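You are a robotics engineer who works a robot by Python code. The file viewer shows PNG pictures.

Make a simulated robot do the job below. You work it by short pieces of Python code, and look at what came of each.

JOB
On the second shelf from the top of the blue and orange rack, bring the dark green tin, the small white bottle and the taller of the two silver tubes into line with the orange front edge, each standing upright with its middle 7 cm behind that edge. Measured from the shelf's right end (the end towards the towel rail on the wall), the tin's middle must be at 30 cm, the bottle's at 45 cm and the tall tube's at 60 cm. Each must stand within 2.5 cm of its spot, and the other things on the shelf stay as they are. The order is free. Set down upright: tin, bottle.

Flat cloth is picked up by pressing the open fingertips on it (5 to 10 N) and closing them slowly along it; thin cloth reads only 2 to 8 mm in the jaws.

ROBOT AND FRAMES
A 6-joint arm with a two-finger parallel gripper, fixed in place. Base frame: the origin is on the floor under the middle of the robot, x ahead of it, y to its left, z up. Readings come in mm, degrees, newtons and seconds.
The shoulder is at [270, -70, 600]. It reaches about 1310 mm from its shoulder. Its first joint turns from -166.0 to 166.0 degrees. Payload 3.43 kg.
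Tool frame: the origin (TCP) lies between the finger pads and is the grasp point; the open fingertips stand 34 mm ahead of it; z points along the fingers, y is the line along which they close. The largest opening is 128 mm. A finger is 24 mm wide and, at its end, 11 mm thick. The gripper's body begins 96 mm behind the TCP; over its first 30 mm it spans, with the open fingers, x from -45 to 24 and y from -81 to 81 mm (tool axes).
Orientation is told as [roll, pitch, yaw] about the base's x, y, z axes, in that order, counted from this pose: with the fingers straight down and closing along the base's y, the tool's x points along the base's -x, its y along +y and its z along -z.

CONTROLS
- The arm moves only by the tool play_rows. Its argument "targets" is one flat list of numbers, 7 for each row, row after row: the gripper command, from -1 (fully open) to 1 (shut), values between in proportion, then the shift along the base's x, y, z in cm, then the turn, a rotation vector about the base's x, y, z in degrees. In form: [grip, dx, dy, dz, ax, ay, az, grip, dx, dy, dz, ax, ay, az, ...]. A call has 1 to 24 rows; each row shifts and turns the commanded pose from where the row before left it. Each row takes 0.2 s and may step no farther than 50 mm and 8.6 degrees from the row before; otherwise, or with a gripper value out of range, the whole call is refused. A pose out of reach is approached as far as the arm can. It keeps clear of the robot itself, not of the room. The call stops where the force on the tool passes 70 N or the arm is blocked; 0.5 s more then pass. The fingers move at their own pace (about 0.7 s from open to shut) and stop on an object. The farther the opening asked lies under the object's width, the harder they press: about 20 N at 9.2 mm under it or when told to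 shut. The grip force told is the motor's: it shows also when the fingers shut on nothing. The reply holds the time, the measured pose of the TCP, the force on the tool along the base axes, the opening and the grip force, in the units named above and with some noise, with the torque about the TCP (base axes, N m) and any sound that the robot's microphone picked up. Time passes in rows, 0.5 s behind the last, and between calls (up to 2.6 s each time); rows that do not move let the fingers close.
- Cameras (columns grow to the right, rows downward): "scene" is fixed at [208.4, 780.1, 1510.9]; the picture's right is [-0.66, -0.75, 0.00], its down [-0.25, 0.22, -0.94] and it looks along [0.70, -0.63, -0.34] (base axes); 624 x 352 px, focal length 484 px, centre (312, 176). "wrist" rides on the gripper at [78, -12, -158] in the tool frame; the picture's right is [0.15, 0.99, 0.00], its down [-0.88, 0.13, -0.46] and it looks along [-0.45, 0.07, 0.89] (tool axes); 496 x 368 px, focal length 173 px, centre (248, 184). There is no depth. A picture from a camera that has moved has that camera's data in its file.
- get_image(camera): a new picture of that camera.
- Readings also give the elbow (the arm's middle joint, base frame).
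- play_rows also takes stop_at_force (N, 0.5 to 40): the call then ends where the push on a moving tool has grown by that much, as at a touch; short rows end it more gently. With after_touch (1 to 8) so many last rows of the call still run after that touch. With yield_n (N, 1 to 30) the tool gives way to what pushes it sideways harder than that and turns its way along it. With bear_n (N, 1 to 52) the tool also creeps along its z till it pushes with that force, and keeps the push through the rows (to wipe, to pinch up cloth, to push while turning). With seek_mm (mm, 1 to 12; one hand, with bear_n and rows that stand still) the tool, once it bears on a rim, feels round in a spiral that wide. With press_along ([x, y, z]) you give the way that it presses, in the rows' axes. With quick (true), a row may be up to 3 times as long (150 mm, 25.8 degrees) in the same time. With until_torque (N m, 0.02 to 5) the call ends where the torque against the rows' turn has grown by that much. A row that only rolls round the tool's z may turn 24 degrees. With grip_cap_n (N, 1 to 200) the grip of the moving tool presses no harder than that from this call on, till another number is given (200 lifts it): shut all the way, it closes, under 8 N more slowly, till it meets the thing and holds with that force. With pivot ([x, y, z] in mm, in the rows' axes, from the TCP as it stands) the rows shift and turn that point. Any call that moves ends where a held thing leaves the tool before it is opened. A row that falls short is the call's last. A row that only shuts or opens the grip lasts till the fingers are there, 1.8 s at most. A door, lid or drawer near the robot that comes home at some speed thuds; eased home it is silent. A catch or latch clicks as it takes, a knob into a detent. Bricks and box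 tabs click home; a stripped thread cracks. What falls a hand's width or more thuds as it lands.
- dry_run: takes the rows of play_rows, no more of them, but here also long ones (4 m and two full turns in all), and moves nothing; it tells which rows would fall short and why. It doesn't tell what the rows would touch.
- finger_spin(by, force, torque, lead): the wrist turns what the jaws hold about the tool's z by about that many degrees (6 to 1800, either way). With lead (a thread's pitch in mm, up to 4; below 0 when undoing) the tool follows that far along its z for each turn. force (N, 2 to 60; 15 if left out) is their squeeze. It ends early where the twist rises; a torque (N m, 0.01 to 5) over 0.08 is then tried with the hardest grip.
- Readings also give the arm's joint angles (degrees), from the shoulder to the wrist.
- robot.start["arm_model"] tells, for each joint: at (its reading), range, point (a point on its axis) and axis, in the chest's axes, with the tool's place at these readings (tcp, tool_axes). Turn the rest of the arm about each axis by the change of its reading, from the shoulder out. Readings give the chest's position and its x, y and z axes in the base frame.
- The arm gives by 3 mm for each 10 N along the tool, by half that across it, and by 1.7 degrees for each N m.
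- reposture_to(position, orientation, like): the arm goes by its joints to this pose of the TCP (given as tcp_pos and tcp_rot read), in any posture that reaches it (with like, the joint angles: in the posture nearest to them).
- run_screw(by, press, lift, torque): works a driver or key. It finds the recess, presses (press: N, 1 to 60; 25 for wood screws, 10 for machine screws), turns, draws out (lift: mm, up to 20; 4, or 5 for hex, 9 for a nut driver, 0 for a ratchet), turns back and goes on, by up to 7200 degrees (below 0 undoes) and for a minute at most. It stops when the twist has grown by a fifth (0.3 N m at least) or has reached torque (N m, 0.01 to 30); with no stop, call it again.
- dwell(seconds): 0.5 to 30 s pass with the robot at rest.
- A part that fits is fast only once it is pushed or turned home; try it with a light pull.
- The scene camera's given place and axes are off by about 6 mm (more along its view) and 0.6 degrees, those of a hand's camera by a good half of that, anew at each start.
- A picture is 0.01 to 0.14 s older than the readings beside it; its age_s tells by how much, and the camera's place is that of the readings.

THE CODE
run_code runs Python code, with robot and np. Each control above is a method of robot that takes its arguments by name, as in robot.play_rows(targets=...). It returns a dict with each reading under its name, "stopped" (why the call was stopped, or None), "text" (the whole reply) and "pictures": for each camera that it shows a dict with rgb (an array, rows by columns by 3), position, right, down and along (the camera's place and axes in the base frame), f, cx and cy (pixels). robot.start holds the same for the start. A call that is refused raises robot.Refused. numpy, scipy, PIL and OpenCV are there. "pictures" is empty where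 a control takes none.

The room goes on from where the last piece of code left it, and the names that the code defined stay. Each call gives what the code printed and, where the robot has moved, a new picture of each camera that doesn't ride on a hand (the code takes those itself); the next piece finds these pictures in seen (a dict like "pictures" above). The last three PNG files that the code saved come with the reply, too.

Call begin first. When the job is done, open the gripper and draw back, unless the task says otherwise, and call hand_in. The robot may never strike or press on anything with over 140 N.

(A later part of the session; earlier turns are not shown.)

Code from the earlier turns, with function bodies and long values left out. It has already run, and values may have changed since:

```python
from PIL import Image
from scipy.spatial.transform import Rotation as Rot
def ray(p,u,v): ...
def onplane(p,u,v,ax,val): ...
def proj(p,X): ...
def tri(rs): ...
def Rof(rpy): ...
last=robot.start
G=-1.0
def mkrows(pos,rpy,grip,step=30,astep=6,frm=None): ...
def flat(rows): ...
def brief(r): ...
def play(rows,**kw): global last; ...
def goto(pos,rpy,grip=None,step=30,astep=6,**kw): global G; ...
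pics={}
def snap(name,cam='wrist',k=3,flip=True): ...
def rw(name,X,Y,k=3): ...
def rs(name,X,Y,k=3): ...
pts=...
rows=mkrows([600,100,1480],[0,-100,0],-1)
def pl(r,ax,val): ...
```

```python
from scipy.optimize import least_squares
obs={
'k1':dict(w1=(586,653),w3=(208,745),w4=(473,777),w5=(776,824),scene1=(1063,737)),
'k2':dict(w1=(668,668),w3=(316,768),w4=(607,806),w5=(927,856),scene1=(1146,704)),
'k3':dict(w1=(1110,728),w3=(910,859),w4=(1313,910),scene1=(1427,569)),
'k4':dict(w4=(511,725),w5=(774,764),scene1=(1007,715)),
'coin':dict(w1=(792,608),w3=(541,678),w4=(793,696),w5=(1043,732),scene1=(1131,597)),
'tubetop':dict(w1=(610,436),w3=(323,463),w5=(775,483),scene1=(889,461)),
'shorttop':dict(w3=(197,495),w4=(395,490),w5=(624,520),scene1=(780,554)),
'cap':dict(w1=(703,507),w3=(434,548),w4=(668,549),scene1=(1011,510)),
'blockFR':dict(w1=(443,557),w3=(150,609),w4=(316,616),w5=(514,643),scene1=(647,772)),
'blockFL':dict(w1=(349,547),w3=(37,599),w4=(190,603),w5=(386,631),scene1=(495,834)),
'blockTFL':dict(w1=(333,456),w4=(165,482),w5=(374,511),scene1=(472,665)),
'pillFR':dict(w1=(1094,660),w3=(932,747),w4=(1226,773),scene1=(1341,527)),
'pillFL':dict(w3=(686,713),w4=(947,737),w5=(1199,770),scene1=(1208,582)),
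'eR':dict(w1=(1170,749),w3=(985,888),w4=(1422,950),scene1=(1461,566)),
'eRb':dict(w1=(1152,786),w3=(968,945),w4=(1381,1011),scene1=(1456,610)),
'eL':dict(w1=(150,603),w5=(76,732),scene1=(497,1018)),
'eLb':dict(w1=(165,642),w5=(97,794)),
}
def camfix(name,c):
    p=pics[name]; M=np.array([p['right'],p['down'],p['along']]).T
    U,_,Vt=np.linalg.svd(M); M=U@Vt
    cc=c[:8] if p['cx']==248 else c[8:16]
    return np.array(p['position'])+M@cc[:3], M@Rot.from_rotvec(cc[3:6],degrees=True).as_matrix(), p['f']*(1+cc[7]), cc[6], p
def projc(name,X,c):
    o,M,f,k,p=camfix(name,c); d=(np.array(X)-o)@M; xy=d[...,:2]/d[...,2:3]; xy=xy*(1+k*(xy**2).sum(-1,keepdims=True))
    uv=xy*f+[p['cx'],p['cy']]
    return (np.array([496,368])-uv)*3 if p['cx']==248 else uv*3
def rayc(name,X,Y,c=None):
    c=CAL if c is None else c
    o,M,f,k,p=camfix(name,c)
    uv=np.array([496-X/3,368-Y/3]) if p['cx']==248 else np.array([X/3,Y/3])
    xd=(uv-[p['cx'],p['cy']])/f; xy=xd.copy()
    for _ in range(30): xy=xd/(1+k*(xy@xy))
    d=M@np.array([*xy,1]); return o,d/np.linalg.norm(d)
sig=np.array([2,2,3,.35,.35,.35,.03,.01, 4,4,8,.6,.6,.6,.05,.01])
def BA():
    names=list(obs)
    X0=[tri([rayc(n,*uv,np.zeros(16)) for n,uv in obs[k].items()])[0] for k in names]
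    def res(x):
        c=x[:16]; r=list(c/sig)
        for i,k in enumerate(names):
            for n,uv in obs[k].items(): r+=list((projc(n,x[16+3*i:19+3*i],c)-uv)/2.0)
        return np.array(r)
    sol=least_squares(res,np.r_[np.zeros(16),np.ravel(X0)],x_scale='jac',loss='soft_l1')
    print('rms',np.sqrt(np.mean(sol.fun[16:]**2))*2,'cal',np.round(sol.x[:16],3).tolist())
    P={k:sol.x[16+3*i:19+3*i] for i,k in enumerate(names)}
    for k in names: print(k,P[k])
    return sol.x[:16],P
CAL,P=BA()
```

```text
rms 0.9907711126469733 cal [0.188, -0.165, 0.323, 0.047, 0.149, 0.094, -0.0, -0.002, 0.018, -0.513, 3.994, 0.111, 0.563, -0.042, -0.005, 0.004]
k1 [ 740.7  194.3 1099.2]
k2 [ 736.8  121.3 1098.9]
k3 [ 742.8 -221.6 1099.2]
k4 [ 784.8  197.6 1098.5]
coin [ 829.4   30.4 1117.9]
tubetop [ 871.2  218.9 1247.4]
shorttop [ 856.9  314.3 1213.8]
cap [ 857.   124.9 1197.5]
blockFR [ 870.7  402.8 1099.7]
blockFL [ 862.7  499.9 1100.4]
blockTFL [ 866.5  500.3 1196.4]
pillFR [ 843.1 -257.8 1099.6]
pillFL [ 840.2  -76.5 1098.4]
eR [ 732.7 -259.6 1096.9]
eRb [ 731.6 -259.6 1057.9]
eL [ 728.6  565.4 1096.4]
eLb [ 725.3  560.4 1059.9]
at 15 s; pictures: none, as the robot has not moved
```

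```python
ZS=1099
def sp(n,X,Y,z=ZS): return pl(rayc(n,X,Y),2,z)
print('right end')
for a in [('w3',935,660),('w3',975,752),('w3',1008,820),('w4',1075,615),('w4',1300,803),('w4',1415,893),('w5',1225,632),('w5',1375,722),('scene1',1200,477),('scene1',1440,546),('scene1',1115,452),('w1',1100,640),('w1',1185,722)]: print(a,sp(*a))
print('left end')
for a in [('w5',90,690),('w5',378,572),('w4',0,609),('w4',178,563),('scene1',158,750),('scene1',360,980)]: print(a,sp(*a))
print('front')
for a in [('w3',0,729),('w3',500,803),('w3',985,888),('w4',0,719),('w4',700,838),('w4',1422,950),('w5',76,732),('w5',800,850),('w5',1487,962)]: print(a,sp(*a))
def crop(n,X0,Y0,X1,Y1,k=4,out='crop.png',gain=1.3):
    p=pics[n]; im=Image.fromarray(np.clip(p['rgb']*gain,0,255).astype(np.uint8))
    if p['cx']==248: im=im.rotate(180)
    im=im.resize((int((X1-X0)*k),int((Y1-Y0)*k)),Image.BICUBIC,box=(X0/3,Y0/3,X1/3,Y1/3)); im.save(out); return im
crop('scene1',840,420,1240,720,4,'c1.png');crop('w4',580,500,980,800,4,'c2.png');crop('w3',290,440,690,740,4,'c3.png')
```

```text
right end
('w3', 935, 660) [ 981.  -293.4 1099. ]
('w3', 975, 752) [ 845.2 -289.1 1099. ]
('w3', 1008, 820) [ 782.8 -289.4 1099. ]
('w4', 1075, 615) [1106. -292. 1099.]
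('w4', 1300, 803) [ 824.2 -287.  1099. ]
('w4', 1415, 893) [ 764.7 -290.2 1099. ]
('w5', 1225, 632) [1105.4 -289.8 1099. ]
('w5', 1375, 722) [ 940.5 -282.5 1099. ]
('scene1', 1200, 477) [1012.2 -282.7 1099. ]
('scene1', 1440, 546) [ 763.9 -280.8 1099. ]
('scene1', 1115, 452) [1119.8 -285.  1099. ]
('w1', 1100, 640) [ 885.8 -286.  1099. ]
('w1', 1185, 722) [ 764.9 -290.1 1099. ]
left end
('w5', 90, 690) [ 757.   597.7 1099. ]
('w5', 378, 572) [ 964.8  590.2 1099. ]
('w4', 0, 609) [ 822.7  599.1 1099. ]
('w4', 178, 563) [ 929.1  591.7 1099. ]
('scene1', 158, 750) [1083.3  604.2 1099. ]
('scene1', 360, 980) [ 790.6  600.6 1099. ]
front
('w3', 0, 729) [ 726.9  311.8 1099. ]
('w3', 500, 803) [ 733.8    7.3 1099. ]
('w3', 985, 888) [ 731.5 -258.7 1099. ]
('w4', 0, 719) [ 729.4  448.  1099. ]
('w4', 700, 838) [ 727.3   71.8 1099. ]
('w4', 1422, 950) [ 731.  -257.3 1099. ]
('w5', 76, 732) [ 726.6  562.  1099. ]
('w5', 800, 850) [ 727.8  182.4 1099. ]
('w5', 1487, 962) [ 728.8 -119.7 1099. ]
at 15 s; pictures: c1.png, c2.png, c3.png
```

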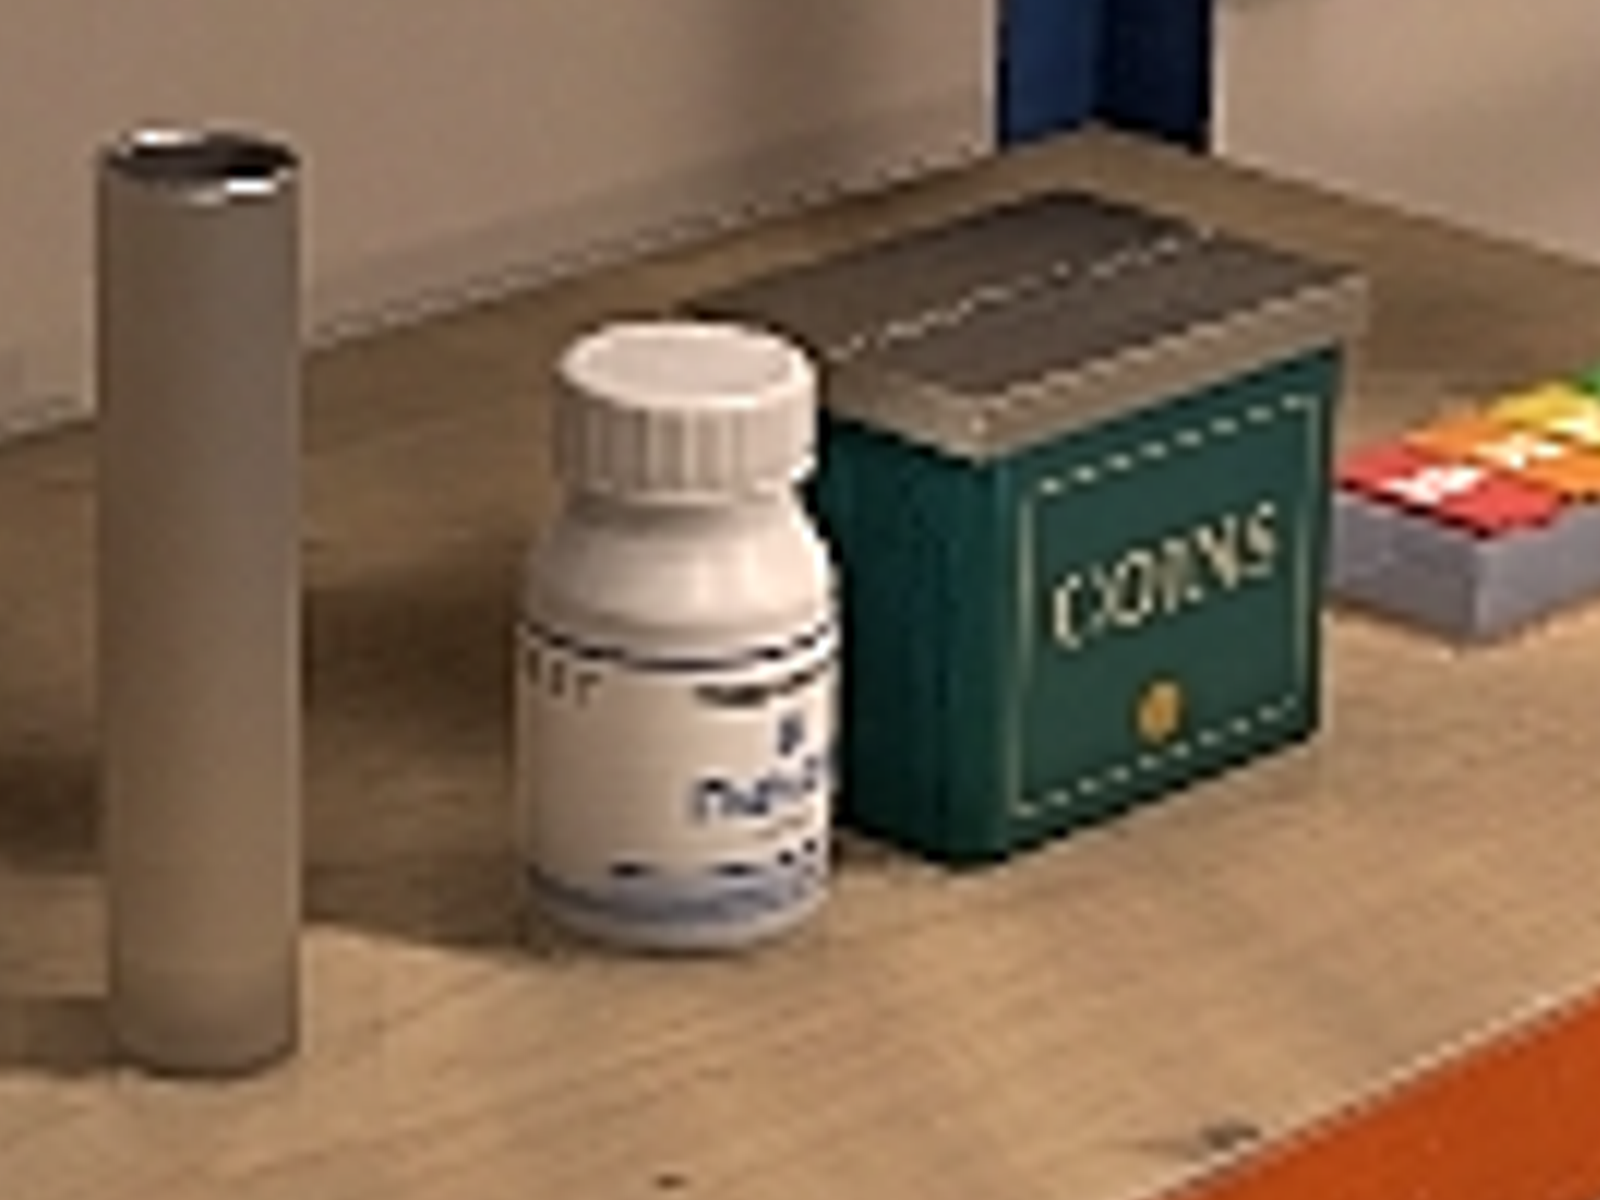

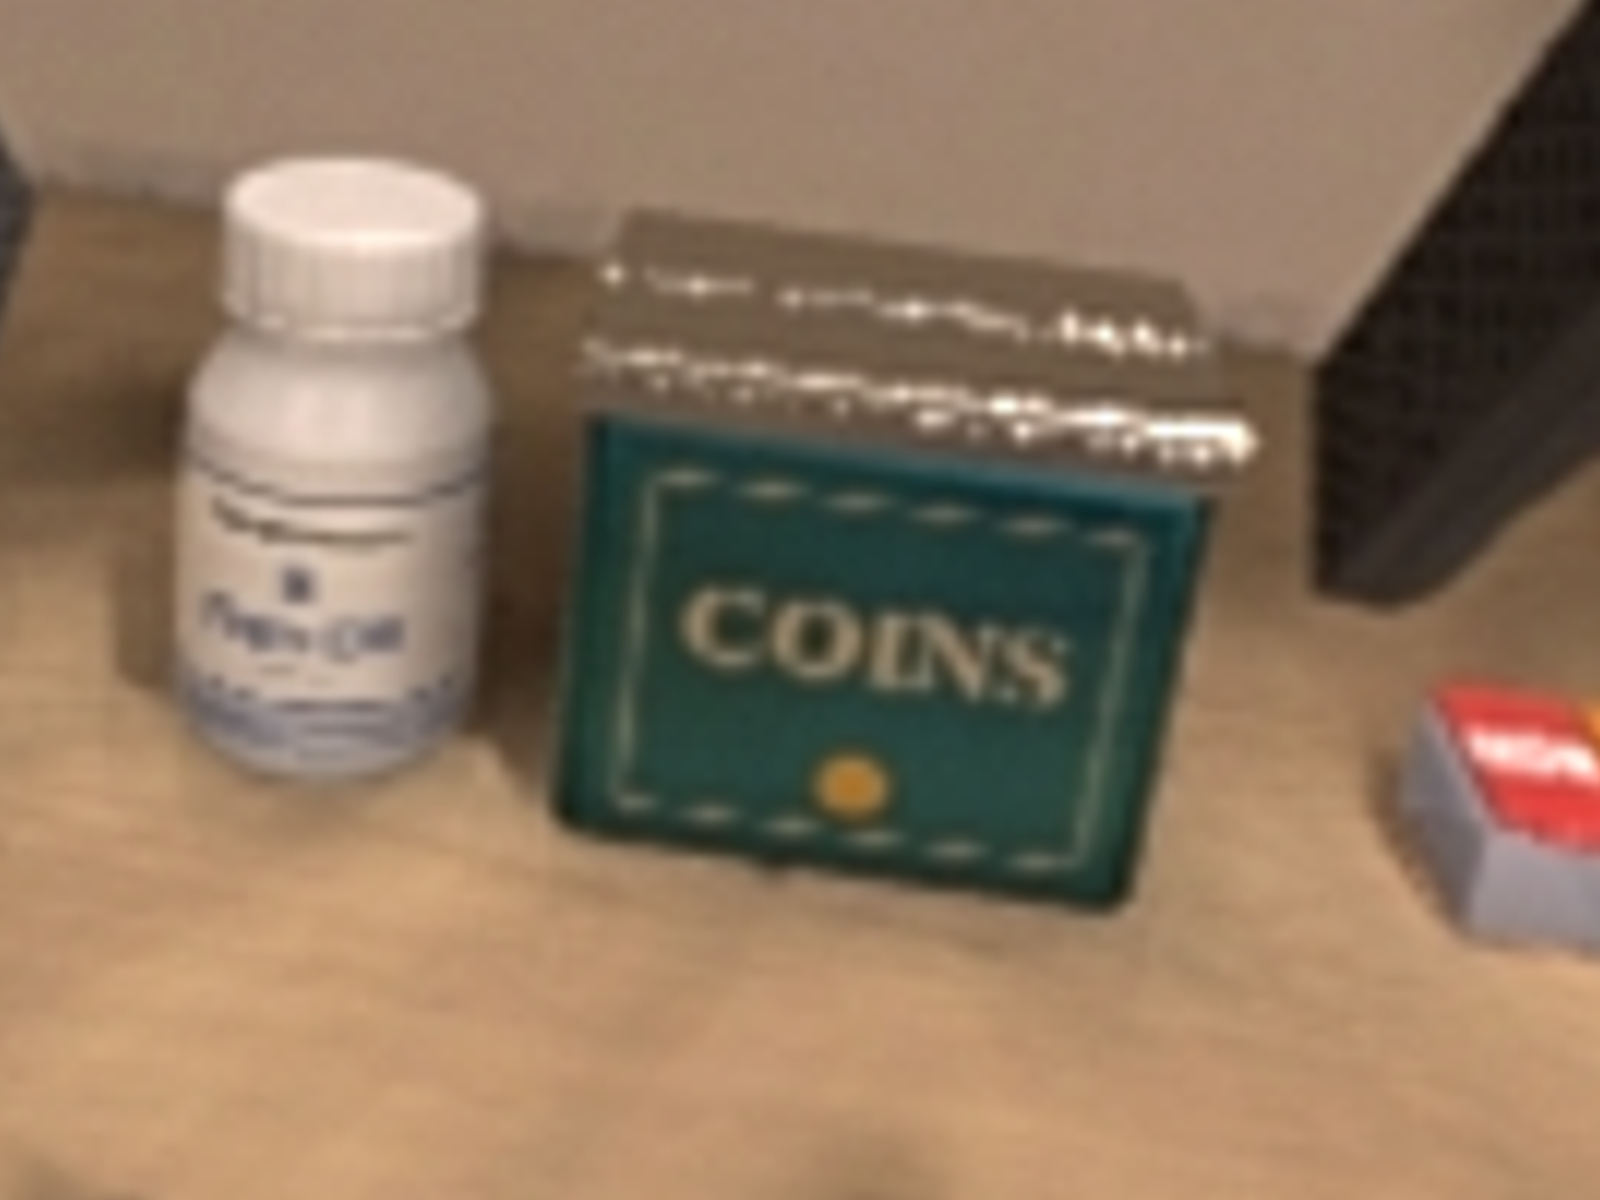

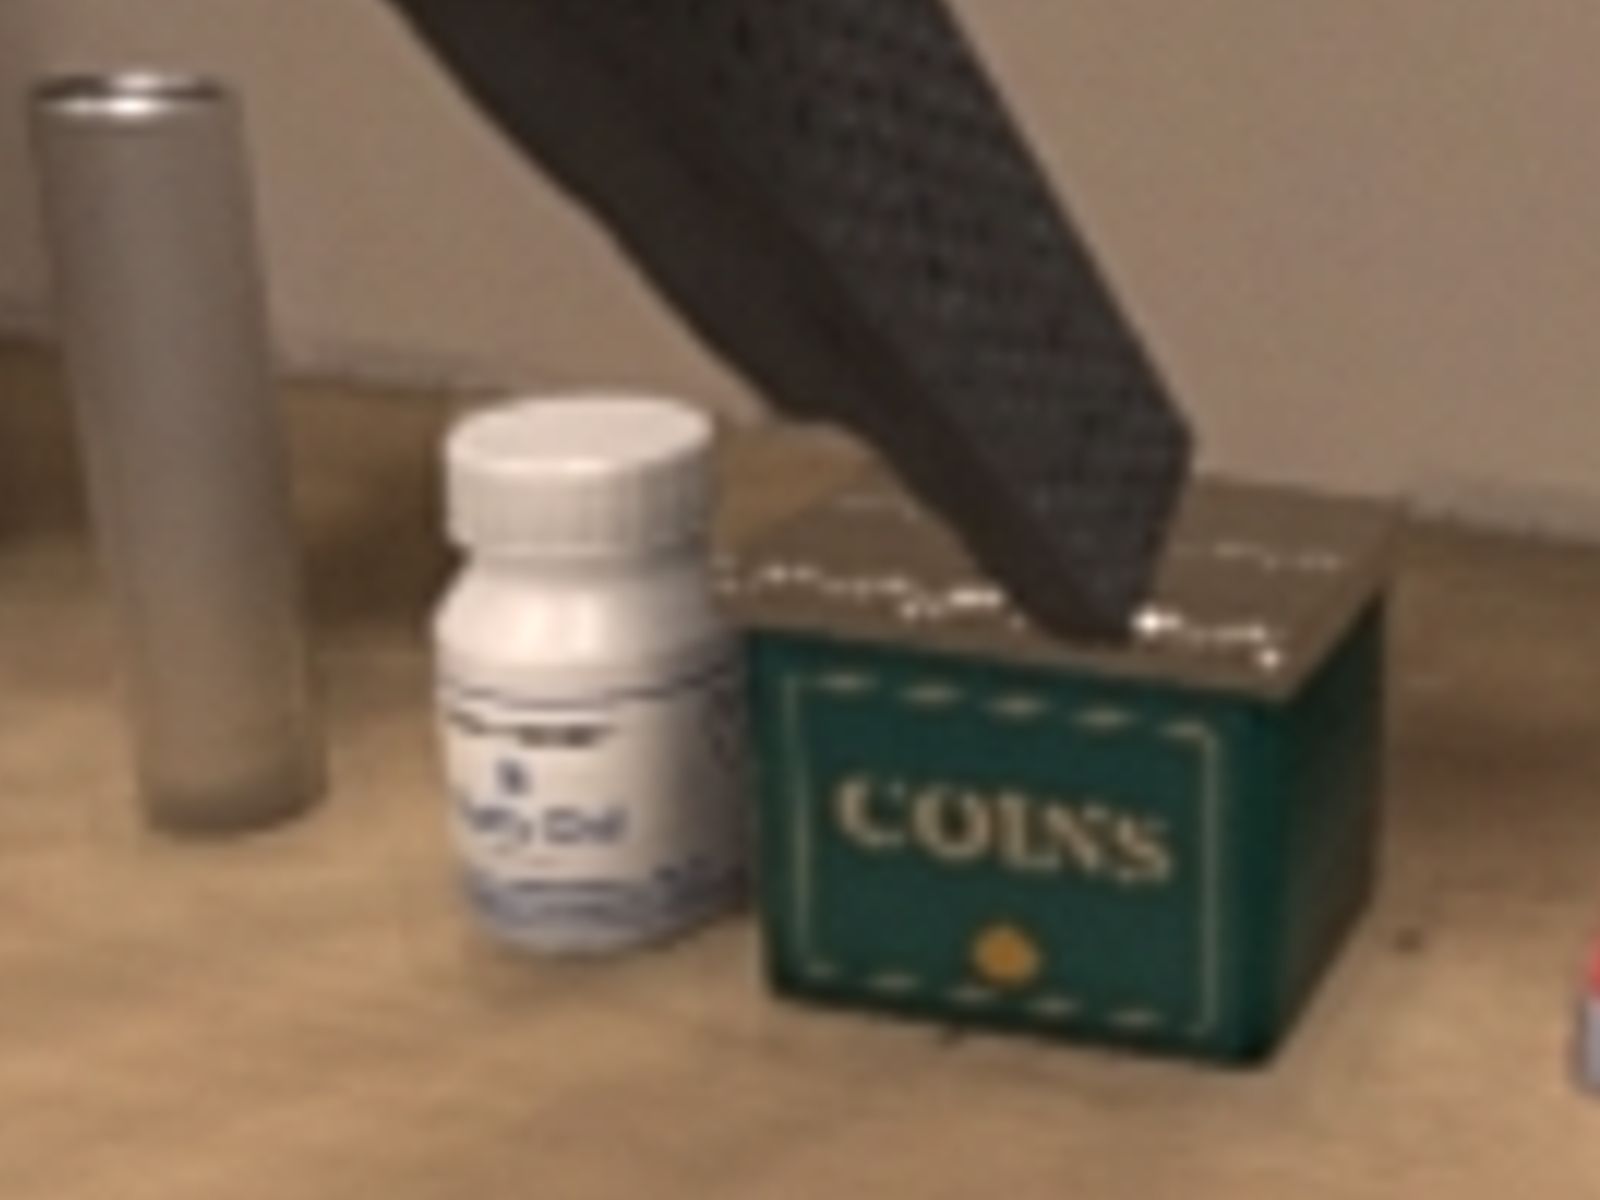

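```python
def c1(x,y): return rayc('scene1',840+x/4,420+y/4)
def c2(x,y): return rayc('w4',580+x/4,500+y/4)
def c3(x,y): return rayc('w3',290+x/4,440+y/4)
print('lid TFL',tri([c1(975,405),c2(580,350),c3(715,570)]))
print('lid TFR',tri([c1(1365,275),c2(1255,435),c3(1290,645)]))
print('lid TBR',tri([c1(1075,188),c2(1180,280),c3(1408,500)]))
print('lid TBL',tri([c1(665,303),c2(628,207)]))
print('lid BFL',tri([c1(980,462),c2(580,408),c3(720,625)]))
print('lid BFR',tri([c1(1362,335),c2(1245,502),c3(1292,702)]))
print('body FL',pl(c2(552,830),2,ZS),pl(c1(975,875),2,ZS),pl(c3(765,1000),2,ZS))
print('body FR',pl(c2(1130,915),2,ZS),pl(c1(1322,738),2,ZS),pl(c3(1270,1072),2,ZS))
print('body BR',pl(c3(1378,900),2,ZS))
def cyl(edges):
    # tangent rays -> circle in xy
    def res(x):
        return [abs(np.cross(np.r_[d[:2]/np.linalg.norm(d[:2]),0],np.r_[x[:2]-o[:2],0])[2])-x[2] for o,d in edges]
    A=np.array([[d[1],-d[0]] for o,d in edges]); b=np.array([d[1]*o[0]-d[0]*o[1] for o,d in edges])
    x0=np.linalg.lstsq(A,b,rcond=None)[0]
    s=least_squares(res,[*x0,20]); return s.x,s.fun
print('bottle',cyl([c1(515,700),c1(838,700),c2(178,560),c2(483,560),c3(440,720),rayc('w5',850,680),rayc('w5',932,690)]))
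print('cap',cyl([c1(553,420),c1(817,420),c2(225,260),c2(482,260),c3(447,490),c3(712,490)]))
print('tube',cyl([c1(102,400),c1(302,400),c1(110,1000),c1(298,1000),c3(35,150),c3(243,150),c3(138,760),c3(325,760),rayc('w5',751,490),rayc('w5',798,492),rayc('w5',733,675),rayc('w5',774,675)]))
print('shoulder z',pl(c2(335,450),0,830),pl(c2(335,335),0,836))
```

```text
lid TFL (array([ 830.7,   81.7, 1186.4]), [np.float64(0.4638130556283388), np.float64(0.78213200815534), np.float64(1.2400442449005116)])
lid TFR (array([ 830.6,  -21.7, 1187.3]), [np.float64(0.4657943850036909), np.float64(0.9217098058567617), np.float64(1.3394738275704055)])
lid TBR (array([ 899.8,  -20.9, 1188.4]), [np.float64(0.36264096174415333), np.float64(0.5654346503948471), np.float64(0.36703945490363715)])
lid TBL (array([ 904.3,   82.4, 1187.1]), [np.float64(0.2182036582578943), np.float64(0.2182036582579294)])
lid BFL (array([ 829.9,   80.8, 1176.5]), [np.float64(0.14500935884202917), np.float64(1.2346986692890916), np.float64(1.3688783777410862)])
lid BFR (array([ 830.9,  -22.3, 1176.1]), [np.float64(0.27095587149569506), np.float64(0.883314940566705), np.float64(0.9572445135271275)])
body FL [ 833.    78.5 1099. ] [ 831.    76.7 1099. ] [ 830.3   77.7 1099. ]
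body FR [ 833.3  -18.9 1099. ] [ 830.7  -17.3 1099. ] [ 831.7  -19.1 1099. ]
body BR [ 894.7  -19.8 1099. ]
bottle (array([857.3, 123.7,  27. ]), array([ 1.1, -0.4,  0.1, -1.1,  0.3, -1.3,  1.2]))
cap (array([857.1, 124.2,  21.5]), array([ 0.7,  0.3, -0.7,  0.3,  0.2, -0.7]))
tube (array([870.9, 218.2,  15.3]), array([ 0.4,  0.3,  0.4, -0.4,  0.2, -0.1,  0.1, -0.4,  0.2, -0.1, -1. ,
        0.4]))
shoulder z [ 830.   119.  1164.9] [ 836.   121.5 1182. ]
at 15 s; pictures: none, as the robot has not moved
```

```python
def gw(w): return 1-2*w/128
def shift(d,grip=None,step=15,hold=0,**kw):
    global G
    if grip is not None: G=grip
    d=np.array(d,float); n=max(1,int(np.ceil(np.linalg.norm(d)/step)))
    return play([[G,*(d/n/10),0,0,0] for _ in range(n)]+[[G,0,0,0,0,0,0]]*hold,**kw)
from PIL import ImageDraw
def over(n,polys,box=None,k=3,out='ov.png'):
    box=box or ((0,0,1488,1104) if pics[n]['cx']==248 else (0,0,1872,1056))
    im=crop(n,*box,k=k,out=out); dr=ImageDraw.Draw(im)
    for col,Pp in polys:
        uv=(projc(n,np.array(Pp,float),CAL)-box[:2])*k
        dr.line([tuple(x) for x in uv],fill=col,width=1)
    im.save(out)
def circ(x,y,z,r): return [[x+r*np.cos(a),y+r*np.sin(a),z] for a in np.linspace(0,2*np.pi,33)]
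def tool2base(v,r=None):
    r=r or last; return np.array(r['tcp_pos'])+np.array(v,float)@Rof(r['tcp_rot']).T
def fingers(r=None):
    r=r or last; h=r['opening']/2
    return [('cyan',tool2base([[12,s*h,-30],[12,s*h,34],[-12,s*h,34],[-12,s*h,-30]],r)) for s in (1,-1)]
goto([815,218,1256],[0,-45,0],gw(70),step=20)
snap('w6')
over('w6',[('lime',circ(871,218.3,1248,15.3)),('lime',circ(871,218.3,ZS,15.3))]+fingers(),box=(450,350,1050,950),k=2)
```

```text
t 16.3 pos [813.5, 217.8, 1257.5] rot [0.3, -44.7, 0.0] F [0.6, 0.1, 0.1] T [0.01, 0.01, 0.03] open 70.2 gf 0.0 q [-38.1, 0.9, 0.0, 61.6, -25.9, 80.4, 33.6] stopped None
at 16 s; pictures: scene, w6.png, ov.png
```

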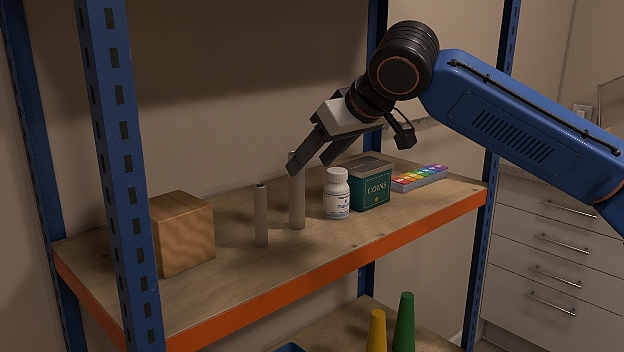

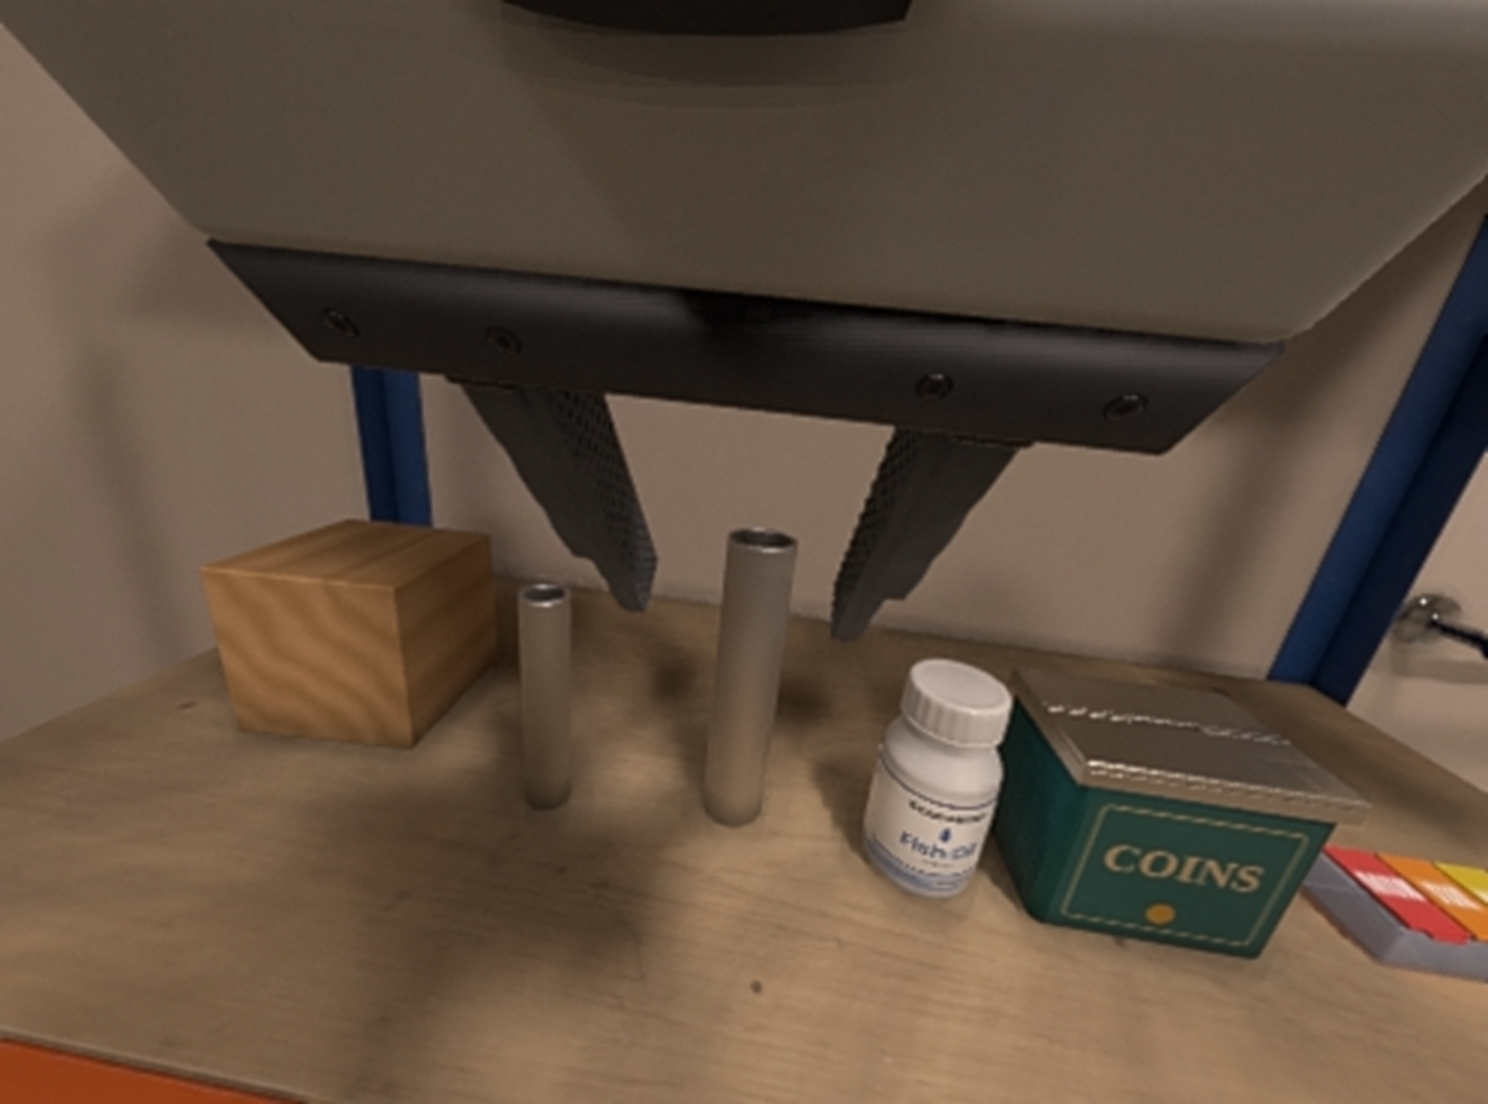

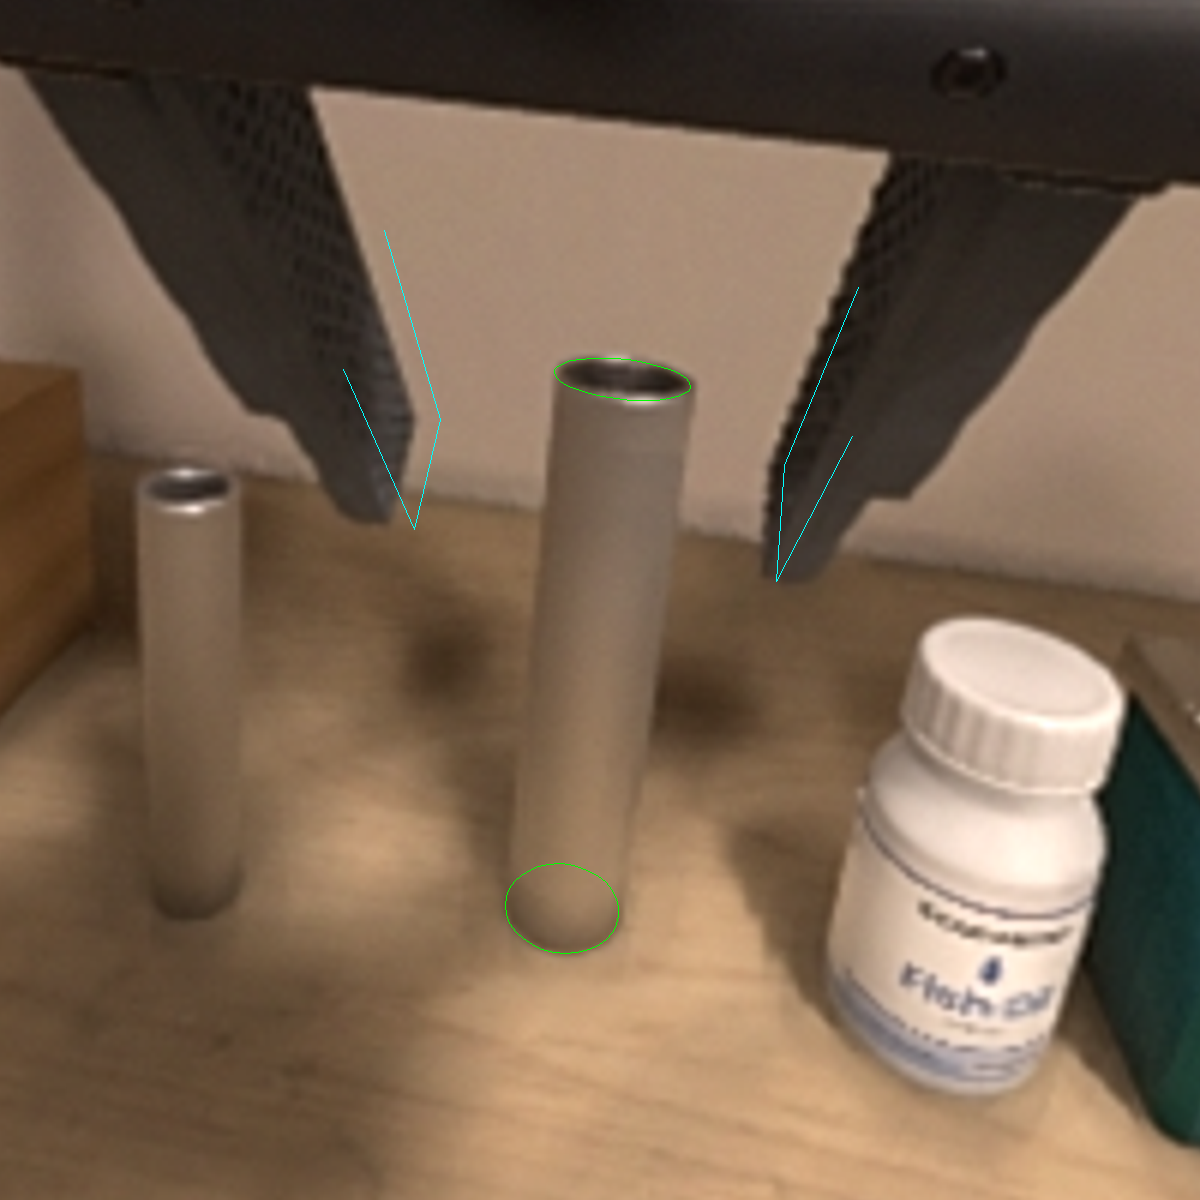

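```python
for k,uv in dict(k4=(756,987),coin=(1159,914),tubetop=(762,540),shorttop=(544,595),cap=(960,684),blockFR=(412,747),blockFL=(241,732),blockTFL=(202,571)).items(): obs[k]['w6']=uv
Rw=Rof(last['tcp_rot']); pw=pics['w6']
print((pw['position']-np.array(last['tcp_pos']))@Rw, np.round(np.array([pw['right'],pw['down'],pw['along']])@Rw,4).tolist())
st=robot.start; Rs=Rof(st['tcp_rot']); ps=st['pictures']['wrist']
print((ps['position']-np.array(st['tcp_pos']))@Rs, np.round(np.array([ps['right'],ps['down'],ps['along']])@Rs,4).tolist())
pics['tool']=dict(position=np.array([78.,-12,-158]),right=pw['right']@Rw,down=pw['down']@Rw,along=pw['along']@Rw,f=pw['f'],cx=248.,cy=184.)
fobs=[((-1,1,70.2),(656,559)),((1,1,70.2),(644,610)),((-1,-1,70.2),(834,583)),((1,-1,70.2),(832,638.5)),
      ((-1,1,128.1),(587,550)),((1,1,128.1),(572,598)),((-1,-1,128.1),(910,594)),((1,-1,128.1),(910,646))]
def BA():
    names=list(obs)
    X0=[tri([rayc(n,*uv,np.zeros(16)) for n,uv in obs[k].items()])[0] for k in names]
    def res(x):
        c=x[:16]; r=list(c/sig); e=x[-3:]; r+=list(e/1.5)
        for i,k in enumerate(names):
            for n,uv in obs[k].items(): r+=list((projc(n,x[16+3*i:19+3*i],c)-uv)/1.5)
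        for (a,b,o),uv in fobs: r+=list((projc('tool',[a*(12+e[0]),b*(o/2+e[1]),34+e[2]],c)-uv)/1.5)
        return np.array(r)
    sol=least_squares(res,np.r_[np.zeros(16),np.ravel(X0),0,0,0],x_scale='jac',loss='soft_l1')
    print('rms',np.sqrt(np.mean(sol.fun[19:]**2))*1.5,'cal',np.round(sol.x[:16],3).tolist(),sol.x[-3:],sol.fun[-16:]*1.5)
    P={k:sol.x[16+3*i:19+3*i] for i,k in enumerate(names)}
    for k in names: print(k,P[k])
    return sol.x[:16],P
CAL,P=BA()
```

```text
[  75.8   -9.5 -155.8] [[0.1483, 0.9889, -0.0009], [-0.88, 0.1315, -0.4564], [-0.4512, 0.0685, 0.8898]]
[  76.8   -7.9 -156.3] [[0.1464, 0.9892, 0.0023], [-0.8797, 0.1312, -0.4569], [-0.4524, 0.0649, 0.8895]]
rms 1.0525417243938342 cal [-1.239, 0.276, 2.856, 0.04, 0.04, 0.058, -0.0, 0.002, -1.698, -0.203, 9.425, 0.182, 0.613, -0.049, -0.018, 0.004] [-1.   1.4 -0.4] [ 0.4  0.2 -0.3 -0.6  1.9  0.4 -0.1 -2.5  0.5 -0.  -0.3  1.1 -0.5 -0.7
 -0.7  1. ]
k1 [ 744.6  192.4 1098.6]
k2 [ 740.6  119.4 1098.3]
k3 [ 745.8 -223.2 1099.3]
k4 [ 788.6  195.6 1098.1]
coin [ 833.9   28.5 1117.1]
tubetop [ 875.1  216.6 1246.8]
shorttop [ 860.8  311.9 1212.7]
cap [ 860.6  122.6 1197.3]
blockFR [ 875.3  400.3 1099.2]
blockFL [ 867.4  497.4 1098.9]
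blockTFL [ 870.3  498.2 1195. ]
pillFR [ 846.2 -259.4 1099.7]
pillFL [ 843.6  -78.4 1098.2]
eR [ 735.3 -261.  1097.2]
eRb [ 734.3 -261.  1058.2]
eL [ 732.6  563.6 1095.4]
eLb [ 729.3  558.1 1059.2]
at 16 s; pictures: none, as the robot has not moved
```

```python
L=[];A_=[];TP=[]
for i in range(6):
    last=robot.dwell(seconds=0.5); p=robot.get_image(camera='wrist')['pictures']['wrist']
    Rw=Rof(last['tcp_rot']); L.append((p['position']-np.array(last['tcp_pos']))@Rw); A_.append(np.array([p['right'],p['down'],p['along']])@Rw)
    print(last['tcp_pos'],last['tcp_rot'],p['position'],L[-1],last['force'])
Lm=np.mean(L,0);Am=np.mean(A_,0);print(Lm)
pics['tool']=dict(position=Lm,right=Am[0],down=Am[1],along=Am[2],f=pw['f'],cx=248.,cy=184.)
sig=np.array([3.5,3.5,4,.35,.35,.35,.005,.003, 4,4,8,.6,.6,.6,.01,.003])
CAL,P=BA()
```

```text
[813.5, 218.2, 1257.1] [0.2, -44.8, 0.0] [ 648.9  207.9 1315.2] [  75.9   -9.8 -157.2] [-0.2, -0.1, -0.3]
[813.5, 218.2, 1257.1] [0.1, -44.8, 0.2] [ 648.9  207.9 1315.1] [  76.    -9.5 -157.2] [0.3, -1.2, -0.1]
[813.5, 218.2, 1257.1] [0.1, -44.8, 0.2] [ 648.9  207.9 1315.1] [  76.    -9.5 -157.2] [0.2, -0.5, 0.1]
[813.5, 218.2, 1257.1] [0.0, -44.7, 0.1] [ 648.9  207.9 1315.1] [  76.2  -10.  -157. ] [0.3, 0.1, 0.1]
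[813.5, 218.2, 1257.1] [0.2, -44.9, 0.0] [ 648.9  207.9 1315.1] [  75.7   -9.8 -157.3] [-0.6, -0.7, -0.8]
[813.5, 218.2, 1257.1] [0.1, -44.9, 0.2] [ 648.9  207.9 1315.1] [  75.7   -9.5 -157.3] [-0.2, -0.1, 0.6]
[  75.9   -9.6 -157.2]
rms 1.0510434081251683 cal [-3.318, -1.714, 2.207, 0.069, 0.006, 0.048, -0.001, 0.001, -0.306, 0.427, 12.301, 0.143, 0.683, -0.119, -0.001, 0.001] [-1.1  1.1 -0.4] [ 0.5  0.5 -0.1 -0.4  1.6  0.2 -0.2 -2.7  0.3  0.3 -0.5  1.5 -0.3 -1.
 -0.4  0.7]
k1 [ 743.5  189.8 1096.9]
k2 [ 739.3  116.8 1096.8]
k3 [ 744.2 -225.8 1098. ]
k4 [ 787.5  193.  1096.4]
coin [ 832.6   25.8 1115.6]
tubetop [ 874.2  214.1 1245.2]
shorttop [ 859.9  309.6 1211. ]
cap [ 859.5  120.  1195.7]
blockFR [ 874.3  397.8 1097.4]
blockFL [ 866.2  494.8 1097.3]
blockTFL [ 869.2  495.8 1193.4]
pillFR [ 844.4 -262.  1098.4]
pillFL [ 842.1  -81.1 1096.8]
eR [ 733.8 -263.5 1096. ]
eRb [ 732.8 -263.5 1056.9]
eL [ 731.3  560.7 1094.1]
eLb [ 728.5  556.3 1057.1]
at 19 s; pictures: scene
```

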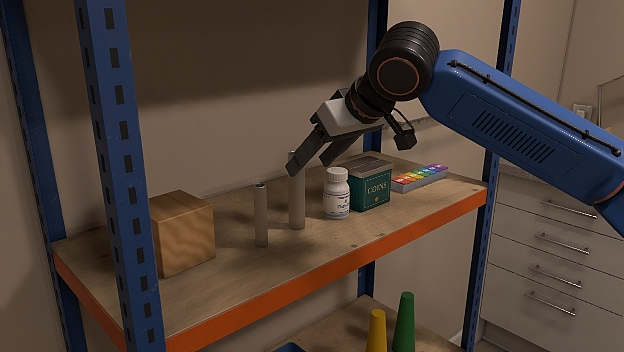

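```python
ZS=1097
def sp(n,X,Y,z=None): return pl(rayc(n,X,Y),2,ZS if z is None else z)
print([sp(*a) for a in [('w3',975,752),('w3',1008,820),('w4',1300,803),('w4',1415,893),('scene1',1440,546)]])
print([sp(*a) for a in [('w6',0,1037),('w6',300,1102),('w4',700,838),('w5',800,850),('w3',500,803)]])
goto([820,214,1252],[0,-45,0],step=10)
goto([874,214,1198],[0,-45,0],step=10,stop_at_force=5)
snap('w7')
over('w7',[('lime',circ(874.2,214,1245.5,15.3)),('lime',circ(874.2,214,ZS,15.3))]+fingers(),box=(450,300,1050,1000),k=1.5)
```

```text
[array([ 847.8, -293.9, 1097. ]), array([ 785.2, -294. , 1097. ]), array([ 826.6, -292.6, 1097. ]), array([ 766.8, -295.8, 1097. ]), array([ 766.5, -287.4, 1097. ])]
[array([ 732.8,  425.2, 1097. ]), array([ 733.2,  324.9, 1097. ]), array([ 729.6,   67.6, 1097. ]), array([ 730.2,  178.2, 1097. ]), array([ 736.3,    2.9, 1097. ])]
t 19.9 pos [822.0, 213.9, 1250.7] rot [0.1, -44.9, 0.2] F [0.3, 1.1, -0.1] T [-0.02, -0.02, -0.03] open 70.2 gf 0.1 q [-37.2, 0.8, 0.0, 62.5, -25.5, 79.3, 33.2] stopped None
t 23.2 pos [874.0, 214.7, 1198.4] rot [0.1, -44.9, 0.0] F [0.1, 0.1, 0.4] T [-0.02, 0.05, 0.01] open 70.2 gf 0.0 q [-33.8, 2.3, 0.0, 67.8, -24.5, 71.9, 33.4] stopped None
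at 23 s; pictures: scene, w7.png, ov.png
```

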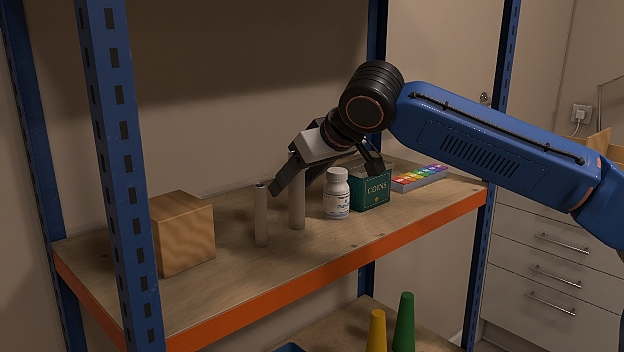

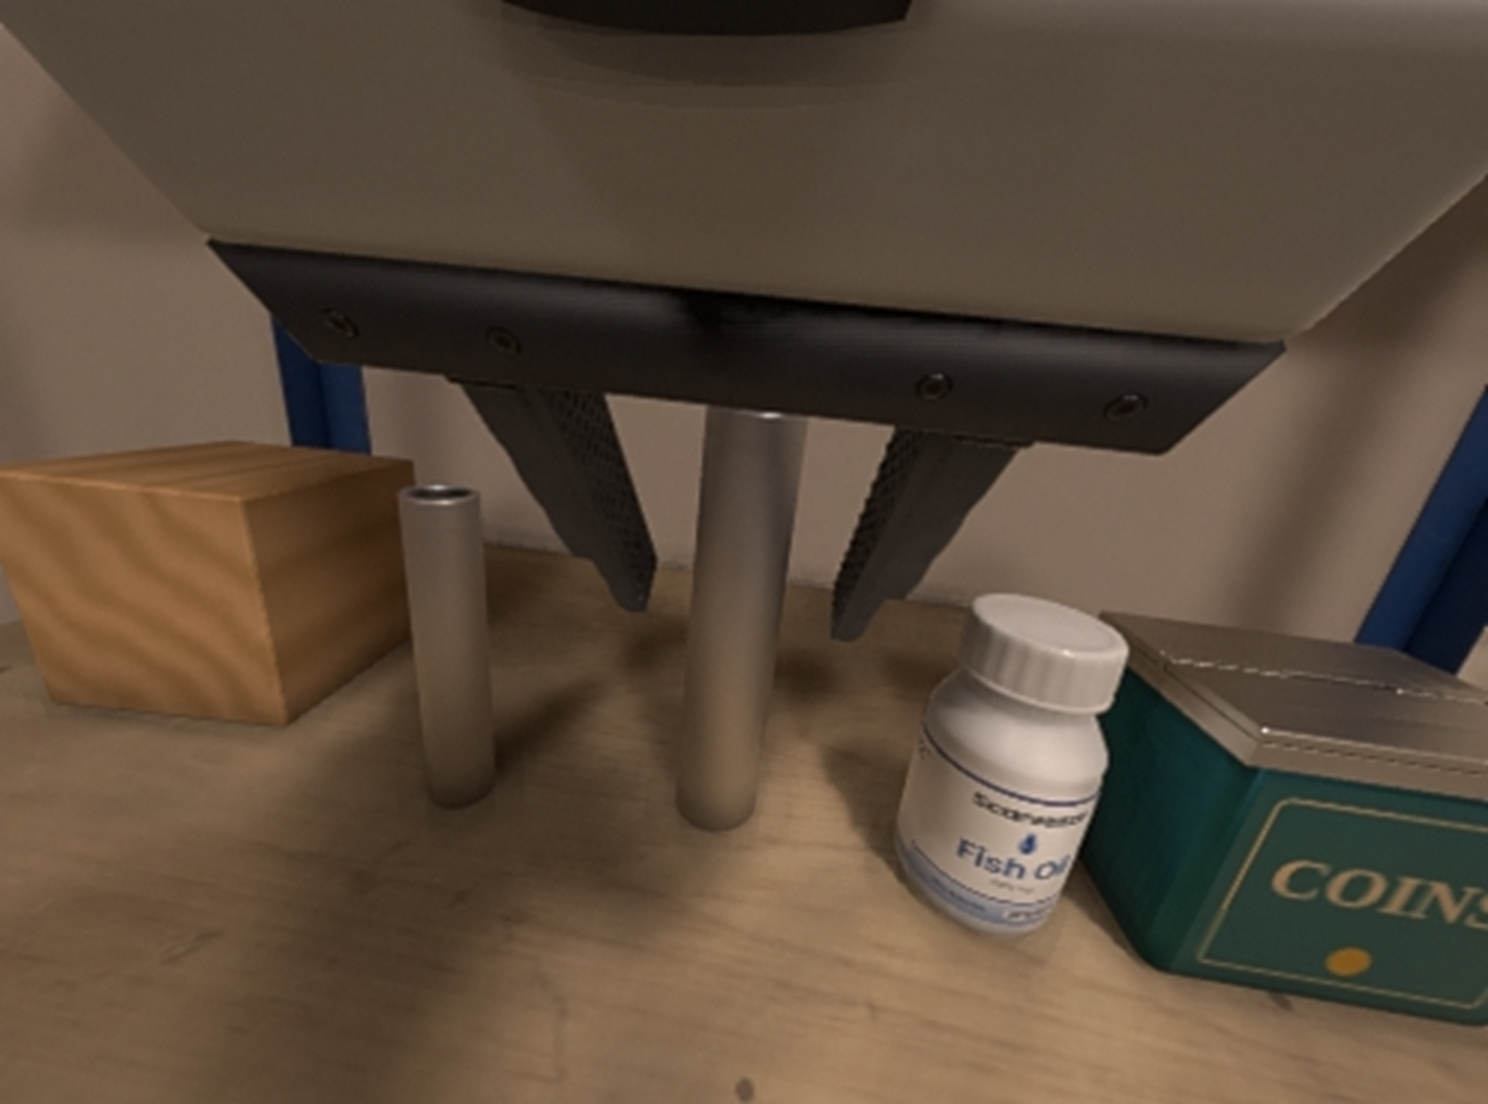

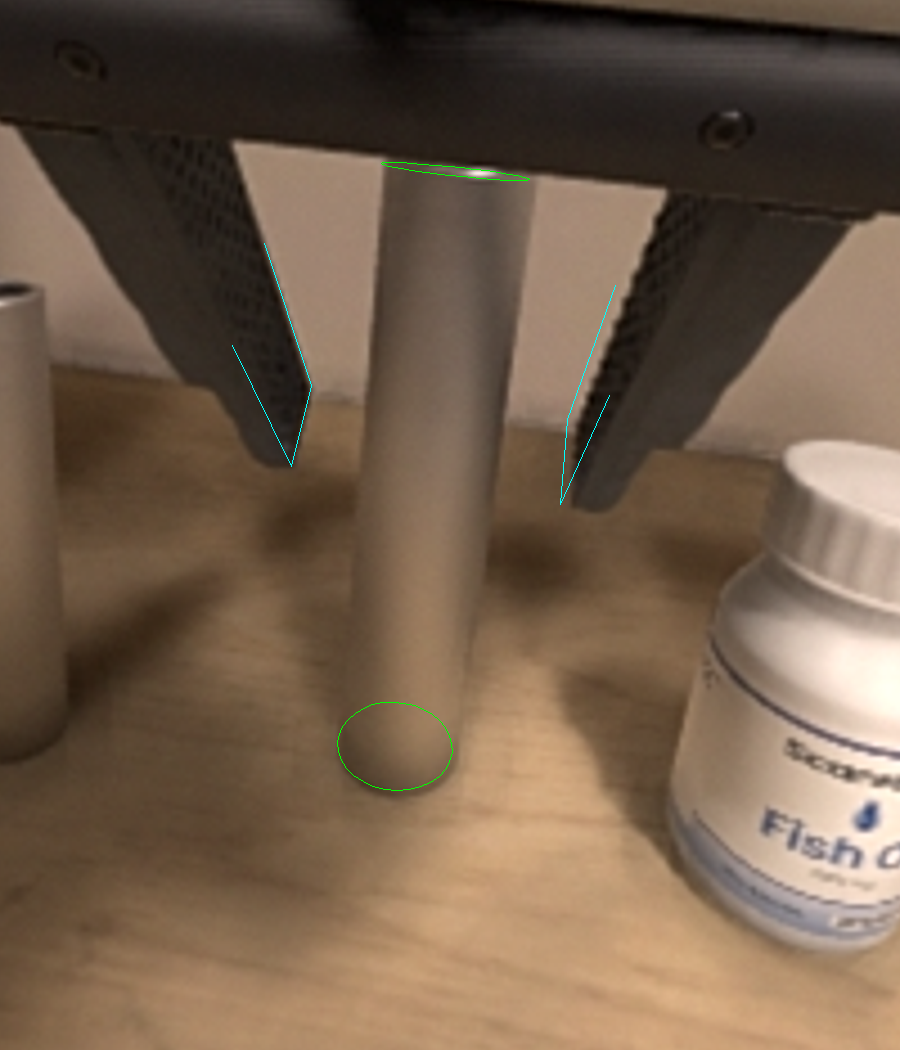

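```python
def grip_seq(ws,hold=2,**kw):
    global G
    rows=[[gw(w_),0,0,0,0,0,0] for w_ in ws]; G=rows[-1][0]
    return play(rows+[[G,0,0,0,0,0,0]]*hold,**kw)
grip_seq([58,48,42,38,34,30,26,22,18,10,0],hold=3)
zpick=last['tcp_pos'][2]; rpick=last['tcp_rot']
if 25<last['opening']<35:
    shift([0,0,12],step=4,hold=3)
snap('w8')
over('w8',[('lime',circ(874.2,214,ZS+12,15.3))]+fingers(),box=(450,300,1050,1000),k=1.5)
```

```text
t 27.2 pos [873.5, 214.8, 1198.2] rot [-0.5, -45.0, 0.3] F [-0.2, -0.2, 0.5] T [-0.01, 0.01, -0.02] open 31.3 gf 20.0 q [-34.0, 2.3, 0.0, 67.8, -24.8, 72.1, 33.4] stopped None
   > mean force: [-0.07, 0.06, 0.07]
t 28.5 pos [874.0, 214.4, 1209.7] rot [-0.5, -45.0, 0.3] F [0.0, 0.3, -0.7] T [0.0, -0.01, 0.02] open 31.3 gf 20.2 q [-34.0, 2.9, 0.0, 65.4, -24.6, 73.6, 32.6] stopped None
   > mean force: [0.22, -0.15, -0.17]
at 29 s; pictures: scene, w8.png, ov.png
```

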